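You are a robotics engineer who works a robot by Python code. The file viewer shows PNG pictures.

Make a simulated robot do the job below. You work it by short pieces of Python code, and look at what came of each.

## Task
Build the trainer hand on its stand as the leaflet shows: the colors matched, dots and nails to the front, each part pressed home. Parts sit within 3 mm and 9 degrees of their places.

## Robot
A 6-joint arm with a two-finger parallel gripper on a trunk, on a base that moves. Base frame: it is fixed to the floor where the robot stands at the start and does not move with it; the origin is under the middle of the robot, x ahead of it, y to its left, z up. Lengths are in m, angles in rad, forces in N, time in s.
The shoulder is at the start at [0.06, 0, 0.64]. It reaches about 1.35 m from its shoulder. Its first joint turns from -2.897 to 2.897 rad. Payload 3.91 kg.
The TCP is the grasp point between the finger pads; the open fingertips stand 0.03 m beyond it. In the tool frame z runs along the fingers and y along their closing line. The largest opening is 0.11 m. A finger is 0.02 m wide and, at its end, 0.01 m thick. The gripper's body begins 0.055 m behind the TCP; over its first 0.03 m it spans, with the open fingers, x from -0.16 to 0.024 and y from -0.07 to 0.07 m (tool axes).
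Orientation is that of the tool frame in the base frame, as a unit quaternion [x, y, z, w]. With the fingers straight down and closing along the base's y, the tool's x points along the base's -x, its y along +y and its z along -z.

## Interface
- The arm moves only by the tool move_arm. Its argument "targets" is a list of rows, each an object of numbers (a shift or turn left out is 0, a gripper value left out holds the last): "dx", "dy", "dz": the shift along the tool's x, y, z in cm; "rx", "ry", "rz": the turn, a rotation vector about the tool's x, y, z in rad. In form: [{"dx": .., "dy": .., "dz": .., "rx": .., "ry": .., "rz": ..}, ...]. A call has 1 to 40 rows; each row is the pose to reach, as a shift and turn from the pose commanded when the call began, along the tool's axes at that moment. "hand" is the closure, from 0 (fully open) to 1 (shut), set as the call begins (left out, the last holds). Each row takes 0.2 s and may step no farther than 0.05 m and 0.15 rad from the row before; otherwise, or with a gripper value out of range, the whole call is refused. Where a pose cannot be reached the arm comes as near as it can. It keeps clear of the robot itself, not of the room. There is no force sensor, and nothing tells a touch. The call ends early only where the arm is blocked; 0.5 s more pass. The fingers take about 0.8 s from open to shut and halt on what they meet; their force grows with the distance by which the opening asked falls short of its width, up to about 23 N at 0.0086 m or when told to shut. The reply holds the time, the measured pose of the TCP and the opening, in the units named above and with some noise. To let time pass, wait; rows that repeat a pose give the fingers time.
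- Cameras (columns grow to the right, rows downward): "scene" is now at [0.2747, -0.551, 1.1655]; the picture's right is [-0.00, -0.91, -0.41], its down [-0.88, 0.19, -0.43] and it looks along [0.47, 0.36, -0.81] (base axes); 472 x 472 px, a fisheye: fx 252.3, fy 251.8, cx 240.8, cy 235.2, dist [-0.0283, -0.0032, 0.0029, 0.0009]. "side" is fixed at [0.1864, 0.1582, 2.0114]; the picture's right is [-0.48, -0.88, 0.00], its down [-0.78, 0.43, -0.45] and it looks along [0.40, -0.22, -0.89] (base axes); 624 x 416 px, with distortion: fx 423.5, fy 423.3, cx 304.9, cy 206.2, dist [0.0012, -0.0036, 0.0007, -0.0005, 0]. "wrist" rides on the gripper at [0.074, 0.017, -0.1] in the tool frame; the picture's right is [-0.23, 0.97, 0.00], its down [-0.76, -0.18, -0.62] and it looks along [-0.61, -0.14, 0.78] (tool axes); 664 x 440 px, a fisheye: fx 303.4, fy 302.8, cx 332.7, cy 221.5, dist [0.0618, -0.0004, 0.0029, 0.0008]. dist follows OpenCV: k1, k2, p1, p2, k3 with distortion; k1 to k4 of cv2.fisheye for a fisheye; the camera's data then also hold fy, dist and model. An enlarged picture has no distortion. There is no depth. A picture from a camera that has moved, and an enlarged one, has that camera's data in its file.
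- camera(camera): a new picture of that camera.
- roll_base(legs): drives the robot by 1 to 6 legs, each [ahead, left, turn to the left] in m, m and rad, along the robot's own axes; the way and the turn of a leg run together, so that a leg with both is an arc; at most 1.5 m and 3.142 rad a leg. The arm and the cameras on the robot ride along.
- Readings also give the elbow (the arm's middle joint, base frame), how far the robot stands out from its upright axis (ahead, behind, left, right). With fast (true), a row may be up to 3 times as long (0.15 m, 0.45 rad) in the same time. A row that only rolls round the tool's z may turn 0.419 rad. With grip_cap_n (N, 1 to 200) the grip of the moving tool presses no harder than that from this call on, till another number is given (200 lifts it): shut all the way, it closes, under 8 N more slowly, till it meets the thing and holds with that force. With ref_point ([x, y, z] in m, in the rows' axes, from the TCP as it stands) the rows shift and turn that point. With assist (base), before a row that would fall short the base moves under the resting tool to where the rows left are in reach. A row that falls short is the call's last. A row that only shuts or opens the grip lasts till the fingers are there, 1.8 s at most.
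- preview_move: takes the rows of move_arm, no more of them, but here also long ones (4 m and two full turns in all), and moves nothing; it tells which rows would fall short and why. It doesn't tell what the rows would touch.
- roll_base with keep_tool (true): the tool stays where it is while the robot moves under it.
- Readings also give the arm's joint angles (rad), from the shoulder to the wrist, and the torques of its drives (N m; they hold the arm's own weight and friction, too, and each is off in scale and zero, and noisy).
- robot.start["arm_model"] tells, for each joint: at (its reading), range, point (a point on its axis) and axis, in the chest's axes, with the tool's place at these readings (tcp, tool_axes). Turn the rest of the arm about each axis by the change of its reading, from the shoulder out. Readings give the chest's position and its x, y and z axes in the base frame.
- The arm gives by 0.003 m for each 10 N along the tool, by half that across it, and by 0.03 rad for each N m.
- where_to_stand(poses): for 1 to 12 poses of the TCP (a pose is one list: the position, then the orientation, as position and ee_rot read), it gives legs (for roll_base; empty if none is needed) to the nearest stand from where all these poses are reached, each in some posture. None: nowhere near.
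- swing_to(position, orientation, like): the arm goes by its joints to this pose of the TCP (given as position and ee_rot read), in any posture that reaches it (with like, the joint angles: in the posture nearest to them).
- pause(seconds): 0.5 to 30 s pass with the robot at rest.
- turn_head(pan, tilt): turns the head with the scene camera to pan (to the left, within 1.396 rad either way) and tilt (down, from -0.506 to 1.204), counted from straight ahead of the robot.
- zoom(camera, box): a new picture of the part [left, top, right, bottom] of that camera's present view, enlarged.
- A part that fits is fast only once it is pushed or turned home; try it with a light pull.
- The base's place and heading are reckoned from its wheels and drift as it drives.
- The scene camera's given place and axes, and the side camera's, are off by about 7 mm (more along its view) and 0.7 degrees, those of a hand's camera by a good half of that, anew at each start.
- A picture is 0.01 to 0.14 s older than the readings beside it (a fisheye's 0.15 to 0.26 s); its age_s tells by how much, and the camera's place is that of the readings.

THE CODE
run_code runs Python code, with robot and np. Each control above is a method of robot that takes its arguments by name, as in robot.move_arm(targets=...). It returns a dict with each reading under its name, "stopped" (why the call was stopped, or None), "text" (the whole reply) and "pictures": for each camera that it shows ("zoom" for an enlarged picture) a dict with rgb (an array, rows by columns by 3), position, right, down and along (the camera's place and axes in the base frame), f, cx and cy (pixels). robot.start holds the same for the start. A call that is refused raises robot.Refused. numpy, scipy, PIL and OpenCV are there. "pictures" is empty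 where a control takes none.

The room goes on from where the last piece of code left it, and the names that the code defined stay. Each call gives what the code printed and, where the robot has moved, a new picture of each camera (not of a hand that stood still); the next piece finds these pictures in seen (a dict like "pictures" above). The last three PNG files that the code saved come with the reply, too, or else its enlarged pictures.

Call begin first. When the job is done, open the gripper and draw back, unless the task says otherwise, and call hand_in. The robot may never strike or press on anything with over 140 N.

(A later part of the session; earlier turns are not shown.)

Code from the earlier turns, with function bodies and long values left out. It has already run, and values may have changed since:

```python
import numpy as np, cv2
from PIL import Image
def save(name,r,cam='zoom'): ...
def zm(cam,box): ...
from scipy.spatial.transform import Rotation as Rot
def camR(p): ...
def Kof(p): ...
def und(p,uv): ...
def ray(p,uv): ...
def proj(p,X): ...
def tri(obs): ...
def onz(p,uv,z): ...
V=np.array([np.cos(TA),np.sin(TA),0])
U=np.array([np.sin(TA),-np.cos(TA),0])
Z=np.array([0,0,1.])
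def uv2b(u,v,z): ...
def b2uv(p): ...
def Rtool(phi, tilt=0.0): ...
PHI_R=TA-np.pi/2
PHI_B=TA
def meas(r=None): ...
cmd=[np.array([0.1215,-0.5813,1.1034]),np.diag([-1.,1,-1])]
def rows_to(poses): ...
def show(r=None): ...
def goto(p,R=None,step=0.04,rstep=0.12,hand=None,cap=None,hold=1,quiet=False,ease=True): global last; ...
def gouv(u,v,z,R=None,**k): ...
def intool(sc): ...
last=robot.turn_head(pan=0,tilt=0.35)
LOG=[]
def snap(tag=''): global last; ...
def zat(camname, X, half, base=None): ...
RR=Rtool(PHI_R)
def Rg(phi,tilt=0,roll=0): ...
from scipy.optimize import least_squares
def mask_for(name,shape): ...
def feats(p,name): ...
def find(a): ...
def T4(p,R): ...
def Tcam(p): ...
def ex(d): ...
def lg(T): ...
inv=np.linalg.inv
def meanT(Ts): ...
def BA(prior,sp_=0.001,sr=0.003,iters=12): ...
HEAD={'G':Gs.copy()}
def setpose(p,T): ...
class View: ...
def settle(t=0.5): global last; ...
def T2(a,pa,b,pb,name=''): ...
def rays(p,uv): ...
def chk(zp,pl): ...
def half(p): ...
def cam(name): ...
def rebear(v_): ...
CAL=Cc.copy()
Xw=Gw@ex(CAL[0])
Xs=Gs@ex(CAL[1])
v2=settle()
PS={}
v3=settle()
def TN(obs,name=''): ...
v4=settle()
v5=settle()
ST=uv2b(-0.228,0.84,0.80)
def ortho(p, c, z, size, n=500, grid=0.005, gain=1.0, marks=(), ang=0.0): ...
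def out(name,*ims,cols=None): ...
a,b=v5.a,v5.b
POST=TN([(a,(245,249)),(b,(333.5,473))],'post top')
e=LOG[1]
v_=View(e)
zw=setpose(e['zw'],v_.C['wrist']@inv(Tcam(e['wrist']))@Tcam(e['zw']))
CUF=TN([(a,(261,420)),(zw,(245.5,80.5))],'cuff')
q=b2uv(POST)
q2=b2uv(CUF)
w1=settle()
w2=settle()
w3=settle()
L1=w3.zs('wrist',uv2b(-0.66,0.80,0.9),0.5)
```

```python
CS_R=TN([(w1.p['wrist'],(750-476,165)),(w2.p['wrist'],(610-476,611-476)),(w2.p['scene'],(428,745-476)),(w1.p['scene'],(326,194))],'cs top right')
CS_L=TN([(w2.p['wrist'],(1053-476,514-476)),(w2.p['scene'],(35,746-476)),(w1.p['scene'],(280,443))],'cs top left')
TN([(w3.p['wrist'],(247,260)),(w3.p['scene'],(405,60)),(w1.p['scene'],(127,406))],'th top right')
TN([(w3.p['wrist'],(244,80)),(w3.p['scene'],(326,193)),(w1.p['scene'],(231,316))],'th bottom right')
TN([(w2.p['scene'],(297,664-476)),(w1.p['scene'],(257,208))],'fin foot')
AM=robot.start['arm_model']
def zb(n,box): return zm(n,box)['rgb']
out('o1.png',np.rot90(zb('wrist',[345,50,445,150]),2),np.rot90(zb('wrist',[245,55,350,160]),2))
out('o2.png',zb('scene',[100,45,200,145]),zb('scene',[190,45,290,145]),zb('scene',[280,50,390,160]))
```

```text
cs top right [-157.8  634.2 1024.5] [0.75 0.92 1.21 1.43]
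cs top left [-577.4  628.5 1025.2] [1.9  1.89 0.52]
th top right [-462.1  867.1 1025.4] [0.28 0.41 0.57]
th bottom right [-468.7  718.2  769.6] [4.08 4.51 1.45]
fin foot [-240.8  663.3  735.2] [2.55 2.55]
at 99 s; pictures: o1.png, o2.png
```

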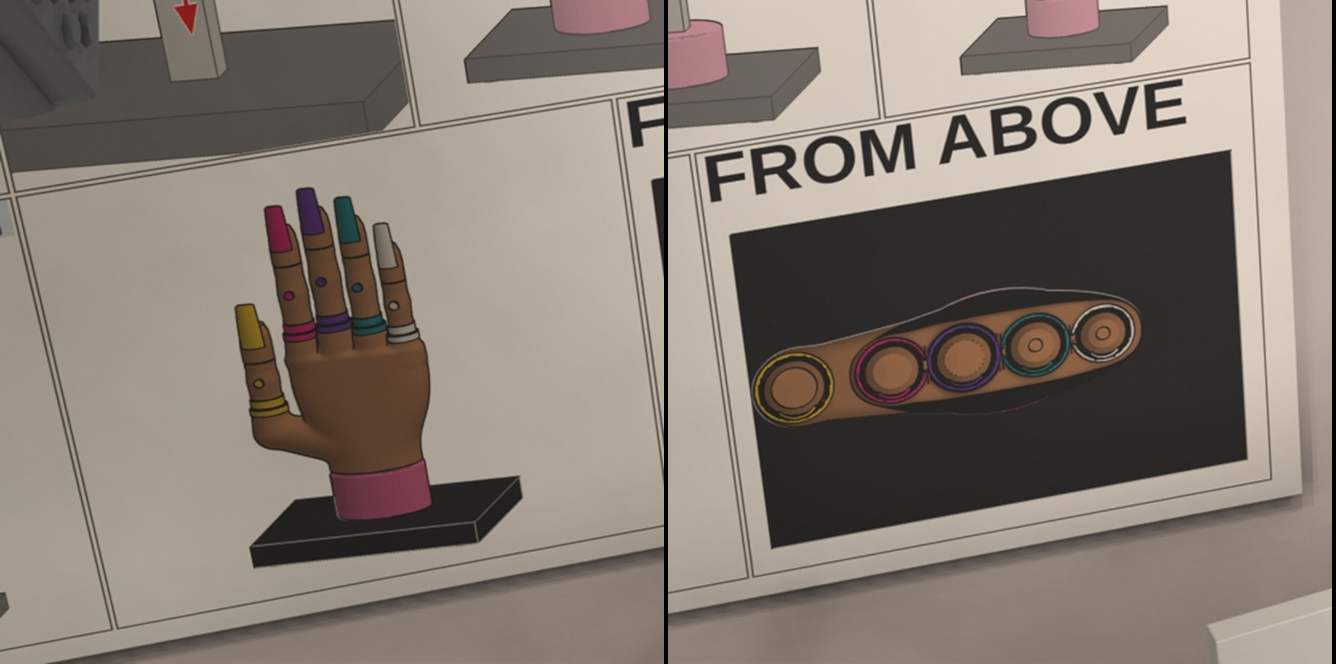

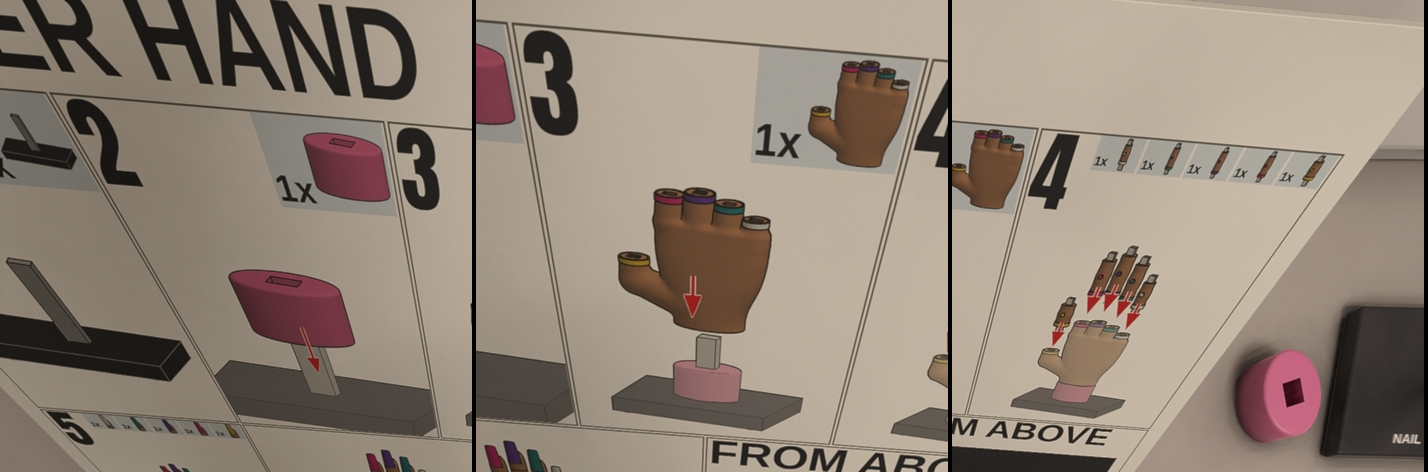

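```python
CH=T4(np.array(last['chest position']),np.array(last['chest axes']).T)
def fk(q):
    T=np.eye(4); Ts=[]
    for i in range(7):
        ax=np.array(AM['axis'][i]); pt=np.array(AM['point'][i]); M=np.eye(4)
        if np.linalg.norm(ax)>0:
            R=Rot.from_rotvec(ax/np.linalg.norm(ax)*(q[i]-AM['at'][i])).as_matrix(); M=T4(pt-R@pt,R)
        T=T@M; Ts.append(CH@T)
    return Ts,Ts[-1]@T4(AM['tcp'],np.array(AM['tool_axes']).T)
def ik(p,R,q0=None):
    q0=np.array(last['joint angles'] if q0 is None else q0); idx=[0,1,3,4,5,6]
    def f(x):
        q=q0.copy(); q[idx]=x; T=fk(q)[1]; return np.r_[T[:3,3]-p,0.2*Rot.from_matrix(T[:3,:3]@R.T).as_rotvec()]
    q=q0.copy(); q[idx]=least_squares(f,q0[idx]).x; return q
def clear(p,R):
    q=ik(p,R); Ts,_=fk(q); w=np.array(AM['point'][5]); ax=np.array(AM['axis'][4])
    A=(Ts[3]@np.r_[w,1])[:3]; B=(Ts[3]@np.r_[w-0.55*ax,1])[:3]
    s=np.linspace(0,1,200)[:,None]; P=A+s*(B-A); Q=CS_R+s*(CS_L-CS_R)
    d=np.linalg.norm(P[:,None]-Q[None],axis=2); i,j=np.unravel_index(d.argmin(),d.shape)
    return round(d.min(),4),round(float(s[i,0])*0.55,3),q.round(2)
print(fk(last['joint angles'])[1][:3,3],last['position'])
for z in (0.80,0.81,0.83):
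    print(z,clear(uv2b(-0.338,0.827,z),Rtool(PHI_B+np.radians(18))),clear(uv2b(-0.2175,0.838,z+0.016),RR))
gouv(-0.34,0.80,1.15,Rtool(PHI_B+np.radians(18.2)))
z=zm('side',[170,90,370,290])
```

```text
[0.84   0.3367 1.1722] [0.8432, 0.3339, 1.1711]
0.8 (np.float64(0.0536), 0.202, array([-0.01,  0.45,  0.  ,  1.47,  0.  ,  1.22,  0.07])) (np.float64(0.0688), 0.196, array([0.14, 0.4 , 0.  , 1.52, 0.  , 1.22, 1.81]))
0.81 (np.float64(0.0597), 0.199, array([-0.01,  0.45,  0.  ,  1.46,  0.  ,  1.23,  0.07])) (np.float64(0.075), 0.193, array([0.14, 0.4 , 0.  , 1.51, 0.  , 1.24, 1.81]))
0.83 (np.float64(0.0721), 0.193, array([-0.01,  0.44,  0.  ,  1.43,  0.  ,  1.27,  0.07])) (np.float64(0.0875), 0.191, array([0.14, 0.39, 0.  , 1.48, 0.  , 1.27, 1.81]))
t=101.9 uvz [-0.3392  0.7983  1.1513] err(mm uvz) [ 0.7631 -1.7435  1.3   ] rot err [ 0.0021  0.0039 -0.0058] gap 0.1101 stopped None
at 102 s; pictures: scene, wrist, side, 184_zoom.png
```

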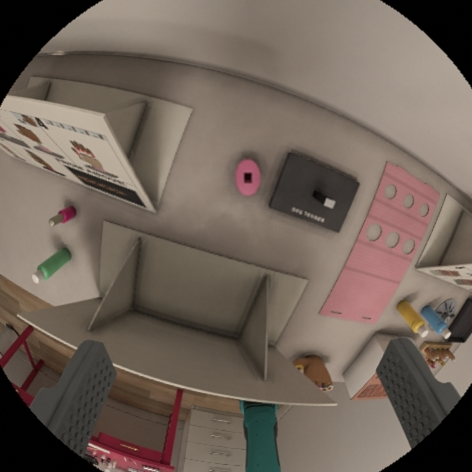

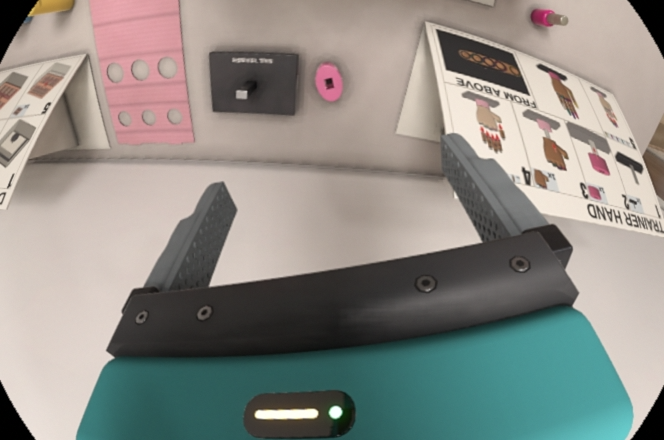

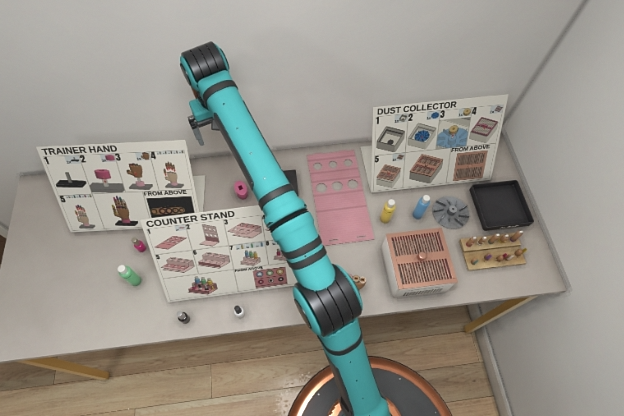

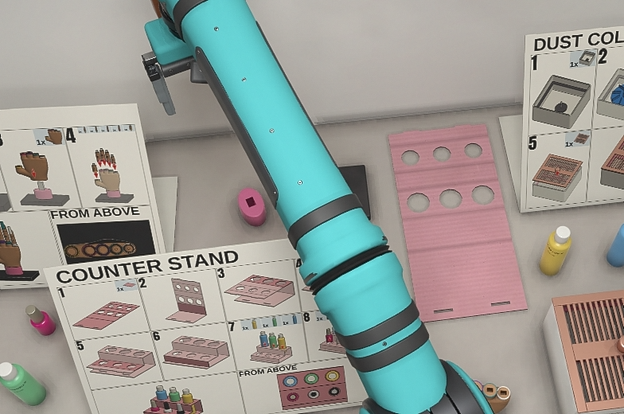

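```python
def grip(gap=None,hand=None,cap=None,n=6):
    global last
    h=hand if hand is not None else 1-gap/0.11
    kw={} if cap is None else dict(grip_cap_n=cap)
    last=robot.move_arm(targets=[dict(dx=0)]*n,hand=float(h),**kw); show(); return last
grip(0.02)
g=settle()
g.a=g.zs('scene',g.base([0,0,0.015]),0.06); g.b=g.zs('wrist',g.base([0,0,0.015]),0.06)
```

```text
t=103.8 uvz [-0.3412  0.7979  1.1518] err(mm uvz) [-1.2434 -2.1096  1.8   ] rot err [ 0.0002  0.006  -0.0058] gap 0.0204 stopped None
at 104 s; pictures: scene, wrist, side, 190_zoom.png, 191_zoom.png
```

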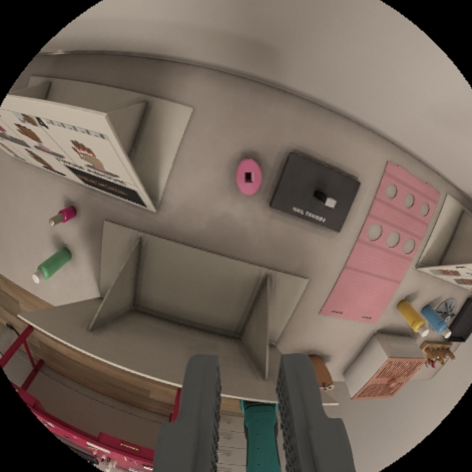

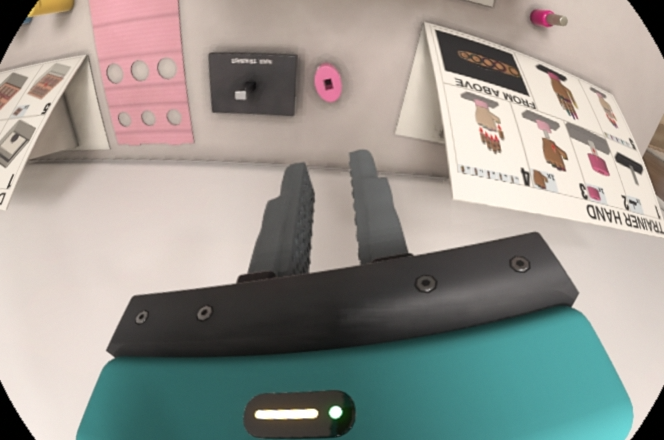

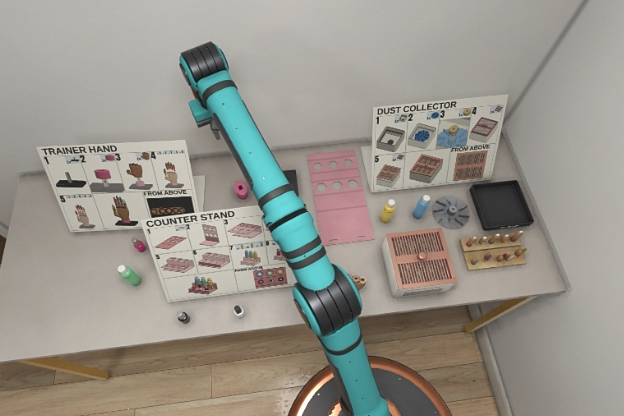

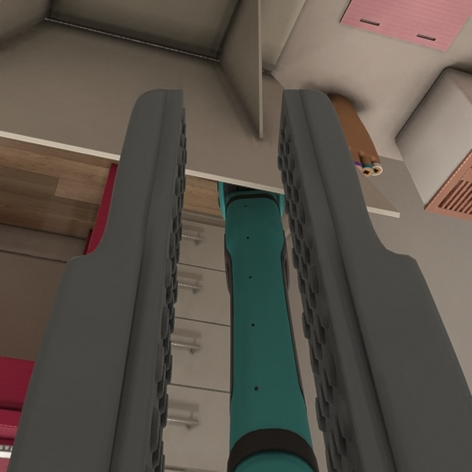

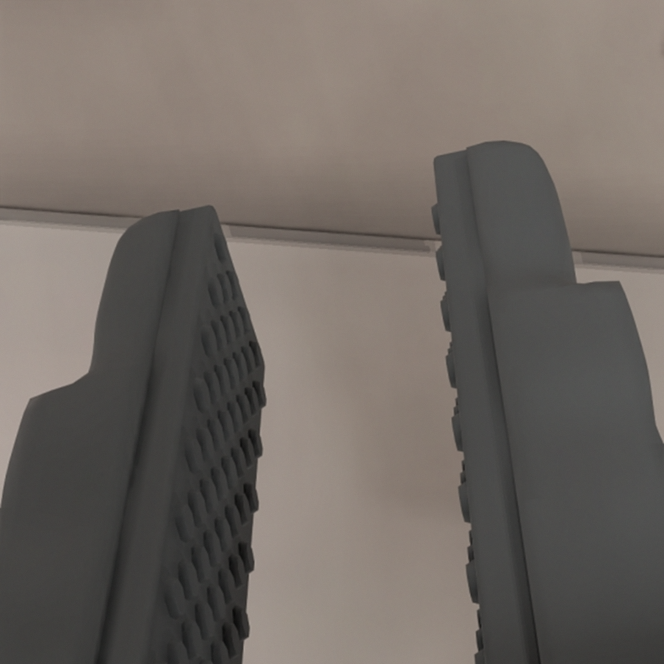

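```python
def onplane(p,uv,P,n):
    o,d=ray(p,uv); return o+d*((P-o)@n)/(d@n)
for pic,uv,x in((g.a,(182,89),-0.01),(g.a,(283,90),-0.01),(g.b,(212,205),0.01),(g.b,(435,155),0.01),(g.b,(262,358),-0.01)):
    print(g.tool(onplane(pic,uv,g.base([x,0,0]),g.R[:,0]))*1000, g.tool(onplane(pic,uv,g.base([0,0,0.03]),g.R[:,2]))*1000)
def true(): return Tcam(cam('scene'))@inv(HEAD['G'])
def terr(T=None):
    T=true() if T is None else T
    return np.r_[b2uv(T[:3,3]-cmd[0])*1000,b2uv(Rot.from_matrix(T[:3,:3]@cmd[1].T).as_rotvec())*1000].round(2)
print('now',terr())
for i in range(3):
    goto(cmd[0],quiet=True); print('zero',terr(),end=' '); last=robot.pause(seconds=0.5); print(terr())
for d in [U*0.0005]*4+[-U*0.0005]*4+[V*0.0005]*3+[-V*0.0005]*3+[-Z*0.002]*4+[-Z*0.01]*3:
    goto(cmd[0]+d,quiet=True); print(b2uv(d)*1000,terr(),end=' '); last=robot.pause(seconds=0.5); print(terr())
```

```text
[-10.     10.038  29.426] [-9.3744 10.1096 30.    ]
[-10.     -11.9933  29.169 ] [ -9.0904 -12.1958  30.    ]
[ 10.     -10.1837  28.5646] [  9.311  -10.4952  30.    ]
[10.     12.0256 28.9482] [ 9.4966 11.9751 30.    ]
[-10.     -10.741   31.3791] [ -9.1465 -10.4423  30.    ]
now [-0.56 -1.25  1.42 -5.78 -1.03 -4.65]
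zero [-0.56 -1.25  1.42 -5.82 -1.04 -4.65] [-0.56 -1.25  1.42 -5.78 -1.03 -4.65]
zero [-0.56 -1.25  1.42 -5.78 -1.03 -4.65] [-0.56 -1.25  1.42 -5.79 -1.01 -4.6 ]
zero [-0.56 -1.25  1.42 -5.79 -1.01 -4.6 ] [-0.56 -1.25  1.42 -5.83 -1.03 -4.6 ]
[0.5 0.  0. ] [-0.3  -0.73  1.12 -5.8  -0.97 -4.6 ] [-0.29 -0.74  1.12 -5.83 -1.03 -4.6 ]
[0.5 0.  0. ] [ 0.22 -1.4   1.9  -5.59 -0.89 -4.6 ] [ 0.24 -1.18  1.82 -5.79 -1.01 -4.6 ]
[0.5 0.  0. ] [-0.26 -1.18  1.72 -5.79 -1.01 -4.6 ] [-0.35 -1.22  1.72 -5.79 -1.01 -4.6 ]
[0.5 0.  0. ] [-0.85 -1.22  1.72 -5.79 -1.01 -4.6 ] [-0.85 -1.22  1.82 -5.79 -1.01 -4.6 ]
[-0.5 -0.  -0. ] [-1.58 -1.39  1.32 -5.84 -1.17 -4.73] [-1.48 -1.35  1.42 -5.79 -1.01 -4.6 ]
[-0.5 -0.  -0. ] [-0.98 -1.35  1.42 -5.79 -1.01 -4.6 ] [-0.98 -1.35  1.42 -5.79 -1.01 -4.6 ]
[-0.5 -0.  -0. ] [-0.48 -1.35  1.42 -5.79 -1.01 -4.6 ] [-0.48 -1.35  1.42 -5.78 -1.03 -4.65]
[-0.5 -0.  -0. ] [-1.21 -1.51  1.02 -5.8  -1.16 -4.73] [-1.21 -1.51  1.12 -5.79 -1.01 -4.6 ]
[0.  0.5 0. ] [-0.45 -1.49  1.71 -5.76 -0.95 -4.6 ] [-0.89 -1.46  1.32 -5.82 -1.04 -4.65]
[0.  0.5 0. ] [-0.89 -1.96  1.32 -5.82 -1.04 -4.65] [-0.89 -1.95  1.32 -5.78 -1.03 -4.65]
[0.  0.5 0. ] [-0.5  -1.01  0.92 -5.86 -0.94 -4.62] [-0.78 -1.12  0.82 -5.78 -1.03 -4.65]
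[-0.  -0.5 -0. ] [-0.64 -1.53  0.52 -5.78 -1.03 -4.7 ] [-0.7  -1.34  0.42 -5.83 -1.03 -4.6 ]
[-0.  -0.5 -0. ] [-0.7  -0.84  0.42 -5.79 -1.01 -4.6 ] [-0.71 -0.84  0.52 -5.78 -1.03 -4.65]
[-0.  -0.5 -0. ] [-0.57 -1.25  1.2  -5.59 -0.96 -4.7 ] [-0.69 -1.2   1.12 -5.79 -1.01 -4.6 ]
[ 0.  0. -2.] [-0.89 -0.95  0.91 -5.67 -0.99 -4.65] [-0.89 -0.95  0.81 -5.72 -1.01 -4.65]
[ 0.  0. -2.] [-1.2  -0.75  1.5  -5.63 -0.97 -4.7 ] [-1.15 -0.84  1.51 -5.68 -0.98 -4.6 ]
[ 0.  0. -2.] [-0.39 -0.32  1.2  -5.65 -0.91 -4.6 ] [-0.35 -0.41  1.21 -5.67 -0.99 -4.65]
[ 0.  0. -2.] [ 0.33  0.06  0.74 -6.04 -1.1  -4.55] [ 0.32  0.07  0.81 -5.74 -1.   -4.6 ]
[  0.   0. -10.] [ 0.3  -0.7   1.13 -5.97 -1.1  -4.65] [ 0.26 -0.6   1.01 -5.73 -0.99 -4.6 ]
[  0.   0. -10.] [-0.02 -1.26  0.93 -5.97 -1.1  -4.65] [-0.37 -1.18  0.52 -5.82 -1.04 -4.65]
[  0.   0. -10.] [-0.35 -2.05  1.16 -6.27 -1.21 -4.65] [-0.39 -1.94  1.22 -5.78 -1.03 -4.65]
at 130 s; pictures: scene, wrist, side
```

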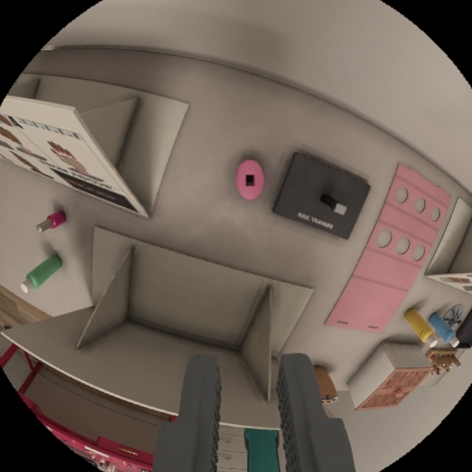

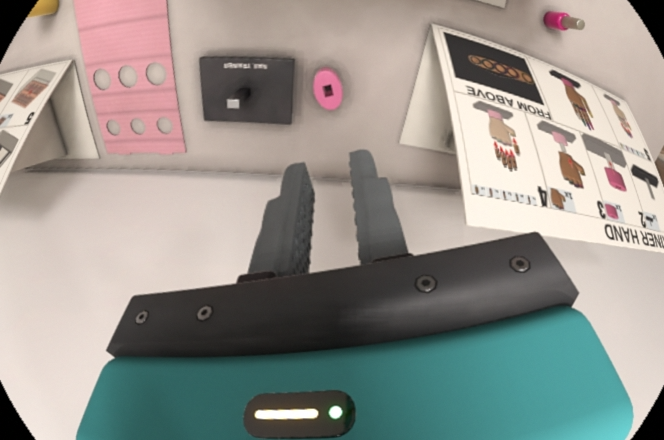

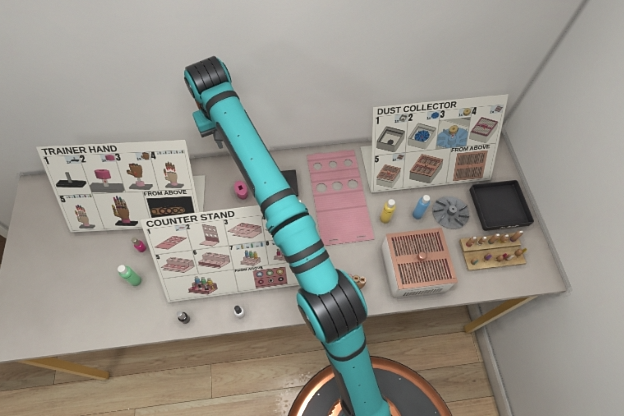

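```python
grip(hand=0,n=4)
gouv(-0.2175,0.82,1.12,RR,quiet=True)
TXT=uv2b(-0.2175,0.801,0.7765); CV=[]
plan=[(-0.2175,0.80,1.0,0,0,0),(-0.26,0.80,0.95,0,0,0),(-0.22,0.81,0.93,0.7,0,0),(-0.22,0.82,0.91,1.4,0,0),(-0.22,0.81,0.91,-0.6,0,0),(-0.22,0.81,0.91,0,0.3,0),(-0.22,0.82,0.91,0,-0.25,0.2),(-0.22,0.82,0.91,0,0,-0.25),(-0.2175,0.81,0.89,0,0,0),
      (-0.2175,0.81,0.835,0,0,0),(-0.20,0.83,0.835,0,0,0),(-0.235,0.805,0.85,0,0,0),(-0.2175,0.81,0.90,0,0,0)]
for u,v_,z_,dp,ti,ro in plan:
    R=Rg(PHI_R+dp,ti,ro); assert clear(uv2b(u,v_,z_),R)[0]>0.068
    gouv(u,v_,z_,R,quiet=True,step=0.03); w=settle()
    w.a=w.zs('scene',TXT,0.075); w.b=w.zs('wrist',TXT,0.075); CV.append(w)
q=b2uv(TXT)
out('o1.png',*[ortho(p,q,q[2],0.08,n=320,grid=0)[120:200] for w in CV for p in(w.a,w.b)],cols=2)
```

```text
t=131.7 uvz [-0.3403  0.7977  1.1123] err(mm uvz) [-0.3153 -2.2792  0.3   ] rot err [ 0.0001  0.004  -0.0038] gap 0.1099 stopped None
at 165 s; pictures: scene, wrist, side, o1.png
```

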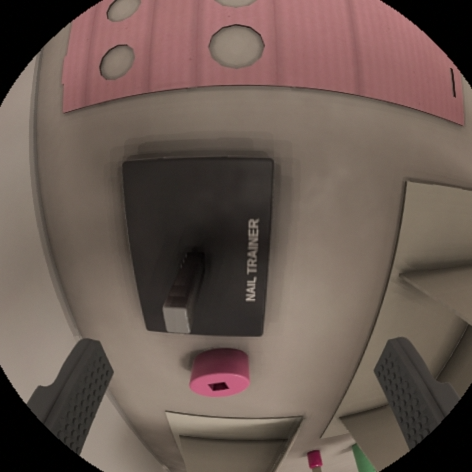

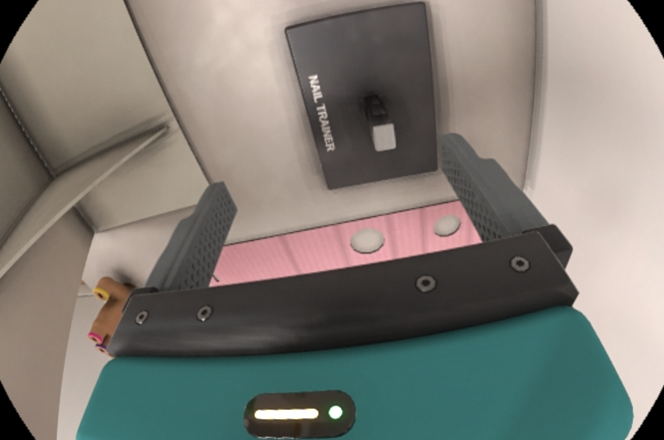

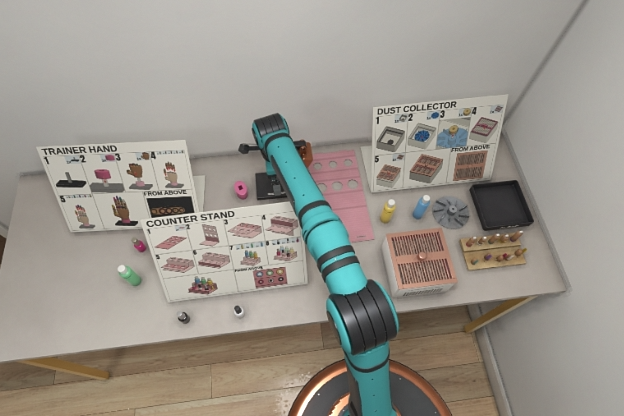

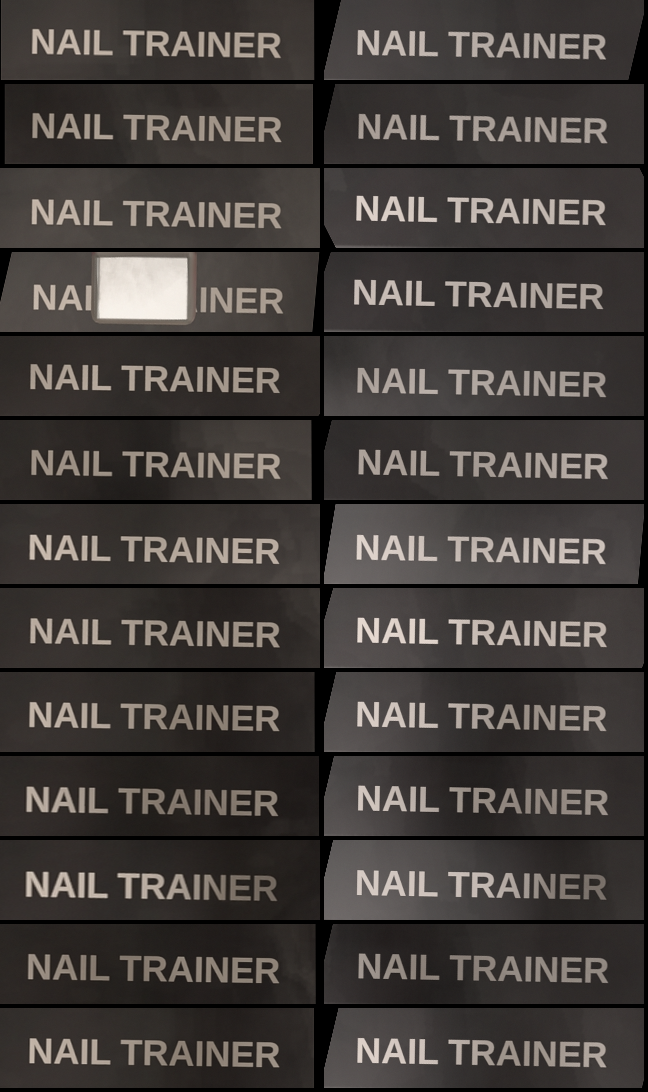

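```python
q=b2uv(TXT); n=640; sz=0.08; px=sz/n
def og(p):
    g_=cv2.cvtColor(ortho(p,q,q[2],sz,n=n,grid=0),cv2.COLOR_RGB2GRAY).astype(np.float32)
    return cv2.GaussianBlur(g_,(0,0),1.5)-cv2.GaussianBlur(g_,(0,0),14)
ref=og(CV[8].a); cs=[(x,326) for x in(110,200,290,380,450,520)]; OBS=[]
for i,w in enumerate(CV):
    for c,p in((1,w.a),(0,w.b)):
        im=og(p)
        for k,(x,y) in enumerate(cs):
            t=ref[y-40:y+40,x-45:x+45]; m=cv2.matchTemplate(im[y-64:y+64,x-69:x+69],t,cv2.TM_CCOEFF_NORMED); _,mx,_,(dx,dy)=cv2.minMaxLoc(m)
            if mx<0.93 or not(0<dx<48 and 0<dy<48): continue
            sub=lambda l,c_,r_:0.5*(l-r_)/(l-2*c_+r_)
            fx=dx+sub(*m[dy,dx-1:dx+2])-24; fy=dy+sub(*m[dy-1:dy+2,dx])-24
            X=uv2b(q[0]+(x+fx-319.5)*px,q[1]-(y+fy-319.5)*px,q[2]); C_=w.C['scene' if c else 'wrist']
            d=C_[:3,:3].T@(X-C_[:3,3]); OBS.append((i,c,k,d/np.linalg.norm(d),np.linalg.norm(d)))
print(len(OBS))
X0=np.array([uv2b(q[0]+(x-319.5)*px,q[1]-(y-319.5)*px,q[2]) for x,y in cs])
def resid(x,ret=False):
    Cw,Cs=Xw@ex(x[:6]),Xs@ex(x[6:12]); Xp=X0+x[12:30].reshape(6,3); Dp=x[30:].reshape(-1,6); r=[]
    Ts=[(w.T@ex(Dp[i])@Cw,w.T@ex(Dp[i])@Cs) for i,w in enumerate(CV)]
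    for i,c,k,d,L in OBS:
        T=Ts[i][c]; y=T[:3,:3].T@(Xp[k]-T[:3,3]); r.append(np.cross(y,d))
    r=np.array(r)
    if ret: return r
    return np.r_[r.ravel()/0.00004,x[:12]/np.tile([0.002]*3+[0.005]*3,2),(Dp/([0.00005]*3+[0.0001]*3)).ravel()]
x0=np.zeros(30+6*len(CV)); print('before',np.sqrt((resid(x0,True)**2).sum(1).mean())*1000)
s=least_squares(resid,x0,x_scale=1e-4,loss='soft_l1'); print('after',np.sqrt((resid(s.x,True)**2).sum(1).mean())*1000)
print(s.x[:12].reshape(2,6)*1000); print((s.x[30:].reshape(-1,6)*1000).round(2)); print([ (b2uv(x)*1000).round(1) for x in X0+s.x[12:30].reshape(6,3)])
print(np.sqrt(np.diag(inv(s.jac.T@s.jac)))[:12]*1000)
```

```text
153
before 0.7205608628548914
after 0.19524967463875356
[[-0.773   0.1517 -0.0123  1.0464  1.9763 -0.4669]
 [-0.038   0.3077  0.126  -1.7367  1.5538  0.9282]]
[[-0.    0.01 -0.   -0.01  0.   -0.  ]
 [ 0.01 -0.02 -0.    0.02  0.01  0.  ]
 [ 0.1   0.   -0.03 -0.    0.03  0.01]
 [-0.01 -0.05  0.16  0.02 -0.01 -0.01]
 [-0.17 -0.04  0.42  0.02 -0.02  0.01]
 [ 0.01 -0.01 -0.08  0.01  0.02 -0.  ]
 [ 0.    0.03 -0.02 -0.01 -0.   -0.01]
 [ 0.02  0.05  0.06 -0.03  0.01  0.01]
 [-0.04 -0.01 -0.07  0.01 -0.02 -0.  ]
 [ 0.08  0.01 -0.   -0.    0.01  0.  ]
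 [-0.01 -0.01 -0.13  0.01 -0.   -0.  ]
 [ 0.01  0.    0.04 -0.    0.    0.  ]
 [-0.05  0.07  0.01 -0.02 -0.02 -0.  ]]
[array([-243.2,  800.1,  778.1]), array([-232.1,  800.1,  778.1]), array([-221. ,  800.1,  778.1]), array([-209.8,  800.1,  778.1]), array([-201.1,  800.1,  778.1]), array([-192.5,  800.1,  778.1])]
[0.1083 0.1294 0.1383 0.4105 0.4968 0.6015 0.099  0.123  0.1259 0.4661 0.4466 0.6415]
at 165 s; pictures: none, as the robot has not moved
```

```python
OI=np.array([o[0] for o in OBS]); OC=np.array([o[1] for o in OBS]); OK_=np.array([o[2] for o in OBS]); OD=np.array([o[3] for o in OBS])
def lens(d,k):
    th=np.arccos(np.clip(d[:,2],-1,1)); e=d[:,:2]/np.maximum(np.linalg.norm(d[:,:2],axis=1,keepdims=True),1e-9)
    t2=th*(1+k[...,0]+k[...,1]*th**2); return np.c_[e*np.sin(t2)[:,None],np.cos(t2)]
def resid(x,ret=False,spp=0.00005,srr=0.0001,sl=0.01):
    Cw,Cs=Xw@ex(x[:6]),Xs@ex(x[6:12]); Xp=X0+x[12:30].reshape(6,3); K=x[30:34].reshape(2,2); Dp=x[34:].reshape(-1,6)
    Ts=np.array([(w.T@ex(Dp[i])@Cw,w.T@ex(Dp[i])@Cs) for i,w in enumerate(CV)])[OI,OC]
    d=np.einsum('nij,nj->ni',Ts[:,:3,:3],lens(OD,K[OC])); y=Xp[OK_]-Ts[:,:3,3]
    if ret: return np.array([b2uv(a) for a in Ts[:,:3,3]+d*(y[:,2]/d[:,2])[:,None]-Xp[OK_]])[:,:2]
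    return np.r_[np.cross(y,d).ravel()/0.00004,x[:12]/np.tile([0.002]*3+[0.005]*3,2),K.ravel()/sl,(Dp/([spp]*3+[srr]*3)).ravel()]
x0=np.zeros(34+6*len(CV))
for kw in(dict(sl=1e-6),dict(sl=0.01),dict(sl=1e-6,spp=0.0005,srr=0.001),dict(sl=0.01,spp=0.0005,srr=0.001)):
    s=least_squares(resid,x0,x_scale=1e-4,kwargs=kw); r=resid(s.x,True)
    print(kw,'rms',np.sqrt((r**2).sum(1).mean())*1000); print(s.x[:12].reshape(2,6)*1000,s.x[30:34])
    print(np.array([np.r_[r[(OI==i)&(OC==0)].mean(0),r[(OI==i)&(OC==1)].mean(0),s.x[34+6*i:40+6*i]] for i in range(len(CV))]).__mul__(1000).round(2))
```

```text
{'sl': 1e-06} rms 0.15665507252729427
[[-0.7118  0.1118 -0.0171  0.4089  2.637  -1.1336]
 [-0.0086  0.0352  0.0124 -1.8506  0.3247  1.7303]] [ 0. -0. -0.  0.]
[[-0.   -0.1   0.01  0.1   0.02 -0.03  0.01  0.03  0.02 -0.  ]
 [-0.   -0.03  0.01  0.03  0.04 -0.05 -0.03  0.03  0.02  0.01]
 [-0.17  0.19  0.16 -0.2   0.06  0.05 -0.07 -0.03  0.04  0.01]
 [-0.31  0.07  0.62 -0.19  0.01 -0.04  0.08 -0.    0.    0.  ]
 [-0.09 -0.21  0.1   0.21 -0.06 -0.06  0.3   0.03 -0.03  0.  ]
 [-0.01 -0.09  0.02  0.1   0.01 -0.03 -0.04  0.02  0.01 -0.  ]
 [-0.02  0.    0.02 -0.    0.01  0.01 -0.12 -0.01 -0.01 -0.01]
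 [ 0.02 -0.02 -0.02  0.02  0.02  0.03  0.11 -0.04  0.02  0.01]
 [-0.02 -0.03  0.01  0.04 -0.05 -0.01 -0.09  0.01 -0.03 -0.  ]
 [-0.    0.    0.01 -0.    0.04  0.03 -0.02 -0.01  0.01 -0.  ]
 [-0.01 -0.05  0.03  0.05 -0.05  0.02 -0.12  0.01 -0.01 -0.01]
 [-0.   -0.    0.    0.   -0.    0.02  0.   -0.   -0.01  0.  ]
 [-0.01 -0.03  0.    0.03 -0.05  0.06 -0.02 -0.03 -0.03 -0.  ]]
{'sl': 0.01} rms 0.154848904604848
[[-0.762  -0.0192  1.1928 -0.4674  2.7705 -0.7122]
 [-0.0039  0.2926 -0.6292 -1.149   0.2082  1.807 ]] [ 0.0056 -0.0045 -0.0047  0.008 ]
[[-0.01 -0.08  0.01  0.08  0.01 -0.04 -0.02  0.03  0.01  0.  ]
 [ 0.   -0.02 -0.    0.02 -0.02 -0.04  0.01  0.03 -0.01  0.01]
 [-0.16  0.19  0.16 -0.19  0.05  0.05 -0.09 -0.03  0.04 -0.  ]
 [-0.31  0.07  0.6  -0.18  0.02 -0.04  0.06 -0.    0.01 -0.01]
 [-0.1  -0.21  0.1   0.21 -0.04 -0.07  0.29  0.03 -0.01  0.01]
 [-0.   -0.1   0.02  0.1   0.06 -0.03 -0.05  0.02  0.03  0.01]
 [-0.02  0.01  0.02 -0.01  0.03 -0.01 -0.09  0.    0.01 -0.  ]
 [ 0.02 -0.05 -0.01  0.04  0.02  0.04  0.1  -0.04  0.02 -0.  ]
 [-0.02 -0.04  0.02  0.05 -0.04 -0.01 -0.1   0.01 -0.02 -0.  ]
 [-0.    0.    0.   -0.01  0.02  0.04 -0.01 -0.01 -0.01 -0.  ]
 [-0.01 -0.01  0.    0.01 -0.03 -0.01 -0.06  0.01 -0.02 -0.02]
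 [-0.01 -0.01  0.    0.01 -0.04  0.04 -0.01 -0.01 -0.02  0.  ]
 [-0.01 -0.04  0.01  0.03 -0.03  0.07 -0.03 -0.03 -0.02  0.  ]]
{'sl': 1e-06, 'spp': 0.0005, 'srr': 0.001} rms 0.15163213318143165
[[-1.2551 -0.4491  1.6976 -2.6956  4.2703  1.9174]
 [ 0.4182  1.9466  0.4615  1.5571 -2.4798  2.6495]] [ 0.  0. -0.  0.]
[[-0.   -0.1   0.    0.1   0.42 -0.06  1.85  0.07  0.34 -0.05]
 [ 0.   -0.03 -0.    0.03 -0.4   0.09  0.96 -0.05 -0.1   0.05]
 [-0.16  0.2   0.15 -0.2   0.08  0.04  0.4  -0.16  0.2   0.31]
 [-0.3   0.06  0.6  -0.16  0.04 -0.19  0.19 -0.7   0.15  0.48]
 [-0.12 -0.18  0.13  0.17  0.04 -0.15  0.57  0.16  0.17 -0.02]
 [-0.   -0.1   0.01  0.1  -0.04 -0.09 -0.03  0.22  0.12  0.56]
 [-0.    0.    0.   -0.    0.21 -0.15  0.16  0.15  0.05 -0.24]
 [ 0.   -0.01 -0.    0.01 -0.03 -0.09  0.21  0.    0.54 -0.3 ]
 [-0.   -0.04  0.    0.04  0.05  0.02 -0.35  0.   -0.5  -0.13]
 [-0.    0.    0.   -0.   -0.1   0.22 -1.31 -0.01 -0.12 -0.12]
 [ 0.   -0.04  0.01  0.04  0.11 -0.17 -1.51  0.2  -0.21 -0.38]
 [-0.   -0.    0.    0.   -0.37  0.3  -0.96 -0.08 -0.35 -0.  ]
 [-0.   -0.03  0.    0.03  0.09  0.12 -0.09 -0.05 -0.53 -0.09]]
{'sl': 0.01, 'spp': 0.0005, 'srr': 0.001} rms 0.1495724350828772
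[[-1.2731 -0.4182  2.7494 -3.2827  4.4849  2.0091]
 [ 0.3525  2.3722 -0.3114  2.8952 -2.3128  2.39  ]] [ 0.0054 -0.0047 -0.0051  0.0107]
[[-0.   -0.08  0.    0.08  0.34 -0.05  1.68  0.06  0.71  0.16]
 [-0.   -0.01  0.    0.01 -0.54  0.09  0.98 -0.05  0.34  0.24]
 [-0.15  0.19  0.14 -0.2   0.05  0.02  0.35 -0.34  0.4  -0.02]
 [-0.3   0.05  0.59 -0.15  0.04 -0.18  0.15 -0.69  0.15  0.17]
 [-0.13 -0.18  0.14  0.18  0.04 -0.14  0.56  0.38  0.5   0.29]
 [-0.   -0.11  0.01  0.11  0.06 -0.08 -0.07  0.25 -0.49  0.68]
 [-0.    0.01  0.   -0.01  0.22 -0.21  0.21  0.13  0.41 -0.08]
 [ 0.   -0.03 -0.    0.03 -0.02 -0.04  0.21 -0.02  0.77 -0.62]
 [-0.   -0.05  0.    0.05  0.05  0.02 -0.35  0.   -0.19 -0.06]
 [-0.    0.    0.   -0.   -0.07  0.22 -1.24 -0.01 -0.9  -0.15]
 [-0.   -0.   -0.    0.    0.23 -0.22 -1.39  0.2  -1.46 -0.61]
 [-0.   -0.01  0.    0.01 -0.41  0.32 -0.92 -0.08 -0.42  0.07]
 [-0.   -0.04  0.    0.04  0.08  0.13 -0.1  -0.06 -0.16  0.  ]]
at 165 s; pictures: none, as the robot has not moved
```

```python
for i in (8,2,3,4):
    w=CV[i]; print(i,(w.a['position']-w.C['scene'][:3,3])*1000,(w.b['position']-w.C['wrist'][:3,3])*1000)
    for zp,pl in((w.a,w.p['scene']),(w.b,w.p['wrist'])):
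        try: chk(zp,pl)
        except Exception as ex_: print('fail')
def shift(a,b,box):
    x0,y0,x1,y1=box; f=lambda p:cv2.cvtColor(p['rgb'],cv2.COLOR_RGB2GRAY).astype(np.float32)[y0:y1,x0:x1]
    M=np.eye(2,3,dtype=np.float32); cc,M=cv2.findTransformECC(f(a),f(b),M,cv2.MOTION_TRANSLATION,(3,100,1e-6)); return round(cc,2),M[:,2].round(2)
for i in (0,2,3,4,9):
    try: print(i,shift(CV[8].p['wrist'],CV[i].p['wrist'],(240,385,360,440)),shift(CV[8].p['wrist'],CV[i].p['wrist'],(410,270,445,298)),shift(CV[8].p['scene'],CV[i].p['scene'],(65,350,108,400)),shift(CV[8].p['scene'],CV[i].p['scene'],(380,350,420,400)))
    except Exception as ex_: print('fail')
print(g.a['cx'],g.a['cy'],g.a['f'],(g.C['scene'][:3,:3].T@camR(g.a)))
```

```text
8 [0. 0. 0.] [ 0. -0.  0.]
k 3.86 cc 0.990 shift zoom px [-0.7236 -0.4127] [ 1.0143 -0.0016 -0.0052  1.0014]
k 5.99 cc 0.983 shift zoom px [-0.6614  0.1481] [0.9933 0.0008 0.0103 0.9984]
2 [ 0.  0. -0.] [0. 0. 0.]
k 4.85 cc 0.985 shift zoom px [-0.9712 -0.7533] [ 1.0014 -0.0034 -0.0122  0.9863]
k 6.77 cc 0.971 shift zoom px [-1.5303 -0.9348] [1.0107 0.0022 0.0074 1.0041]
3 [0. 0. 0.] [ 0. -0.  0.]
k 4.52 cc 0.991 shift zoom px [-0.1851 -0.5306] [ 1.0049  0.013  -0.001   0.9933]
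k 5.99 cc 0.977 shift zoom px [-0.8698 -1.1541] [1.0086 0.0116 0.0212 1.0474]
4 [0. 0. 0.] [-0.  0.  0.]
k 4.35 cc 0.984 shift zoom px [-0.4971 -0.162 ] [ 1.0119 -0.0074 -0.0314  1.0255]
k 6.52 cc 0.983 shift zoom px [-0.1459  0.1478] [ 1.0024 -0.0003  0.0117  0.989 ]
0 (0.99, array([ 0.03, -0.  ], dtype=float32)) (1.0, array([0.02, 0.05], dtype=float32)) (0.96, array([-0.14, -0.27], dtype=float32)) (0.95, array([-0.12,  0.03], dtype=float32))
2 (0.98, array([ 0.08, -0.02], dtype=float32)) (0.94, array([-0.03,  0.01], dtype=float32)) (0.87, array([ 0.98, -0.08], dtype=float32)) (0.96, array([ 1.05, -1.11], dtype=float32))
3 (0.98, array([ 0.04, -0.  ], dtype=float32)) (0.62, array([ 0.1, -0.1], dtype=float32)) (0.91, array([2.83, 0.34], dtype=float32)) (0.98, array([ 2.07, -0.85], dtype=float32))
4 (0.99, array([0.06, 0.01], dtype=float32)) (0.99, array([ 0.  , -0.03], dtype=float32)) (0.91, array([-0.34, -0.03], dtype=float32)) (0.55, array([-1.17,  0.55], dtype=float32))
9 (0.99, array([0.05, 0.01], dtype=float32)) (1.0, array([-0.02,  0.  ], dtype=float32)) (0.92, array([-0.16, -0.36], dtype=float32)) (0.96, array([-0.17,  0.04], dtype=float32))
218.7 -98.3 360.1 [[ 1. -0. -0.]
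 [ 0.  1.  0.]
 [ 0.  0.  1.]]
at 165 s; pictures: none, as the robot has not moved
```

```python
def resid(x,ret=False,spp=0.00005,srr=0.0001,sl=1e-6,se=0.003,ser=0.005):
    Cw,Cs=Xw@ex(x[:6]),Xs@ex(x[6:12]); Xp=X0+x[12:30].reshape(6,3); K=x[30:34].reshape(2,2); E=x[34:40]; Dp=x[40:].reshape(-1,6)
    Ts=np.array([(w.T@ex(Dp[i])@Cw,w.T@ex(Dp[i])@Cs) for i,w in enumerate(CV)])
    Ts[:,1,:3,3]+=E[:3]; Ts[:,1,:3,:3]=Rot.from_rotvec(E[3:]).as_matrix()@Ts[:,1,:3,:3]; Ts=Ts[OI,OC]
    d=np.einsum('nij,nj->ni',Ts[:,:3,:3],lens(OD,K[OC])); y=Xp[OK_]-Ts[:,:3,3]
    if ret: return np.array([b2uv(a) for a in Ts[:,:3,3]+d*(y[:,2]/d[:,2])[:,None]-Xp[OK_]])[:,:2]
    return np.r_[np.cross(y,d).ravel()/0.00004,x[:12]/np.tile([0.002]*3+[0.005]*3,2),K.ravel()/sl,E/([se]*3+[ser]*3),(Dp/([spp]*3+[srr]*3)).ravel()]
x0=np.zeros(40+6*len(CV)); FITS=[]
for kw in(dict(ser=1e-7),dict(se=1e-7),dict(),dict(ser=1e-7,sl=0.01)):
    s=least_squares(resid,x0,x_scale=1e-4,kwargs=kw); r=resid(s.x,True); FITS.append(s.x)
    print(kw,'cost',s.cost,'rms',np.sqrt((r**2).sum(1).mean())*1000); print(s.x[:12].reshape(2,6)*1000,s.x[30:34],s.x[34:40]*1000)
    if len(FITS) in(1,3): print(np.array([np.r_[r[(OI==i)&(OC==0)].mean(0),r[(OI==i)&(OC==1)].mean(0),s.x[40+6*i:46+6*i]] for i in range(len(CV))]).__mul__(1000).round(2))
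```

```text
{'ser': 1e-07} cost 24.913187053067812 rms 0.018474737009392943
[[-0.8375  0.0956 -0.0319  1.1639  2.1808 -0.3536]
 [-0.4626 -0.4656  0.0719 -1.759   1.61    0.6527]] [ 0.  0. -0.  0.] [-0.0706  0.8996  0.2918  0.      0.     -0.    ]
[[ 0.   -0.01 -0.    0.01 -0.   -0.01  0.    0.01  0.    0.  ]
 [-0.   -0.01  0.    0.02  0.01 -0.04 -0.01  0.03  0.01  0.01]
 [-0.    0.02  0.   -0.01  0.04 -0.02  0.05  0.01  0.03 -0.  ]
 [ 0.   -0.01 -0.01  0.02 -0.02  0.01 -0.05 -0.   -0.01 -0.01]
 [-0.   -0.    0.    0.   -0.02  0.   -0.01 -0.   -0.01  0.01]
 [-0.    0.    0.    0.    0.01 -0.02 -0.02  0.01  0.01  0.  ]
 [-0.    0.01  0.   -0.01  0.01  0.02 -0.03 -0.01  0.01 -0.01]
 [ 0.01  0.01 -0.01 -0.01  0.01  0.02  0.09 -0.03  0.01  0.01]
 [-0.01  0.    0.    0.   -0.05 -0.02 -0.04  0.01 -0.03 -0.  ]
 [ 0.01  0.01  0.   -0.01  0.07  0.01  0.03 -0.    0.02  0.  ]
 [-0.01 -0.01  0.01  0.02 -0.02 -0.01 -0.08  0.01  0.   -0.01]
 [ 0.01 -0.01 -0.01  0.01 -0.   -0.    0.05  0.    0.    0.  ]
 [-0.    0.01 -0.01 -0.01 -0.05  0.06  0.03 -0.03 -0.03 -0.  ]]
{'se': 1e-07} cost 30.233000671160404 rms 0.020237856945154734
[[-0.8025  0.1387 -0.0026  1.3298  2.0182 -0.2967]
 [-0.0478  0.3239 -0.0102  2.4054 -0.5866  0.346 ]] [0. 0. 0. 0.] [-0.      0.      0.      5.1206  0.4856 -0.2388]
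{} cost 22.512486362225292 rms 0.01758173859763277
[[-0.8199  0.1153 -0.0182  1.2254  2.0848 -0.2624]
 [-0.3377 -0.305   0.0572 -0.8581  1.1497  0.3647]] [ 0.  0. -0.  0.] [-0.0467  0.6875  0.2581  1.1966  0.1355 -0.6217]
[[ 0.   -0.01 -0.    0.01 -0.   -0.01  0.01  0.01 -0.    0.  ]
 [-0.   -0.01  0.01  0.01  0.02 -0.03 -0.02  0.02  0.01  0.01]
 [ 0.    0.02 -0.   -0.01  0.04 -0.03  0.06  0.01  0.03  0.  ]
 [ 0.   -0.01 -0.    0.02 -0.02  0.01 -0.06 -0.   -0.   -0.  ]
 [-0.01 -0.    0.    0.   -0.02  0.   -0.02 -0.   -0.01  0.01]
 [-0.    0.01  0.   -0.01  0.01 -0.01 -0.03  0.01  0.01  0.  ]
 [ 0.    0.    0.   -0.01  0.    0.02 -0.01 -0.01  0.01 -0.01]
 [ 0.01  0.01 -0.01 -0.01  0.01  0.02  0.08 -0.03  0.01  0.01]
 [-0.01  0.    0.    0.   -0.04 -0.02 -0.04  0.01 -0.03 -0.  ]
 [ 0.01  0.01  0.   -0.01  0.07  0.    0.03 -0.    0.02  0.  ]
 [-0.01 -0.01  0.01  0.02 -0.02 -0.01 -0.07  0.01  0.   -0.01]
 [ 0.   -0.01 -0.01  0.01  0.   -0.    0.05  0.    0.    0.  ]
 [-0.    0.   -0.01 -0.01 -0.05  0.06  0.03 -0.03 -0.03 -0.  ]]
{'ser': 1e-07, 'sl': 0.01} cost 23.210285273512493 rms 0.017788369262804575
[[-0.8477  0.1496  0.0871  1.3559  2.192  -0.2174]
 [-0.4547 -0.3453 -0.2003 -1.4395  1.5445  0.6936]] [ 0.0003 -0.0006 -0.0019  0.0025] [-0.0741  0.8951  0.2503  0.      0.     -0.    ]
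at 165 s; pictures: none, as the robot has not moved
```

```python
x=FITS[0]; Xw=Xw@ex(x[:6]); CS=ex(CAL[1])@ex(x[6:12]); EW=x[34:37].copy()
def _init(s,e=None):
    s.raw={n:(e[n] if e else cam(n)) for n in('scene','wrist')}
    s.T=Tcam(s.raw['scene'])@inv(HEAD['G'])
    s.C={'scene':T4(EW,np.eye(3))@Tcam(s.raw['scene'])@CS,'wrist':s.T@Xw}
    s.p={n:setpose(s.raw[n],s.C[n]) for n in s.C}; s.cmd=(cmd[0].copy(),cmd[1].copy())
    s.pos=s.T[:3,3].copy(); s.R=s.T[:3,:3].copy()
View.__init__=_init
def recal(w):
    old=w.C; c0=w.cmd; _init(w,w.raw); w.cmd=c0
    for k,p in list(w.__dict__.items()):
        if isinstance(p,dict) and 'rgb' in p:
            n='wrist' if np.linalg.norm(p['position']-old['wrist'][:3,3])<0.01 else 'scene'
            setattr(w,k,setpose(p,w.C[n]@inv(old[n])@Tcam(p)))
for w in(g,v2,v3,v5): recal(w)
for pic,uv,x in((g.a,(182,89),-0.01),(g.a,(283,90),-0.01),(g.b,(212,205),0.01),(g.b,(435,155),0.01),(g.b,(262,358),-0.01)):
    print(g.tool(onplane(pic,uv,g.base([x,0,0]),g.R[:,0]))*1000, g.tool(onplane(pic,uv,g.base([0,0,0.03]),g.R[:,2]))*1000)
POST=TN([(v5.a,(245,249)),(v5.b,(333.5,473))],'post top')
gouv(-0.2175,0.83,0.93,RR,quiet=True)
RC=Rtool(PHI_B+np.radians(18.2))
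gouv(-0.29,0.83,0.93,Rtool(PHI_B-0.6),quiet=True)
gouv(-0.338,0.827,0.89,RC)
w=settle(); w.a=w.zs('scene',CUF,0.075); w.b=w.zs('wrist',CUF,0.075)
q=b2uv(CUF); out('o1.png',ortho(w.a,q,q[2],0.03),ortho(w.b,q,q[2],0.03)); print(q)
```

```text
[-10.      11.315   29.4236] [-9.3697 11.3861 30.    ]
[-10.     -10.7749  29.1263] [ -9.0399 -10.9898  30.    ]
[ 10.     -10.7709  28.9879] [  9.515  -10.9879  30.    ]
[10.     11.5044 29.4117] [ 9.719  11.4776 30.    ]
[-10.     -11.2712  31.7297] [ -8.9312 -10.9016  30.    ]
post top [-218.   837.6  840.9] [0.09 0.09]
t=170.7 uvz [-0.3375  0.8245  0.8912] err(mm uvz) [ 0.5222 -2.5465  1.2   ] rot err [-0.0018  0.0061 -0.0038] gap 0.1099 stopped None
[-0.3381  0.8274  0.7934]
at 171 s; pictures: scene, wrist, side, o1.png
```

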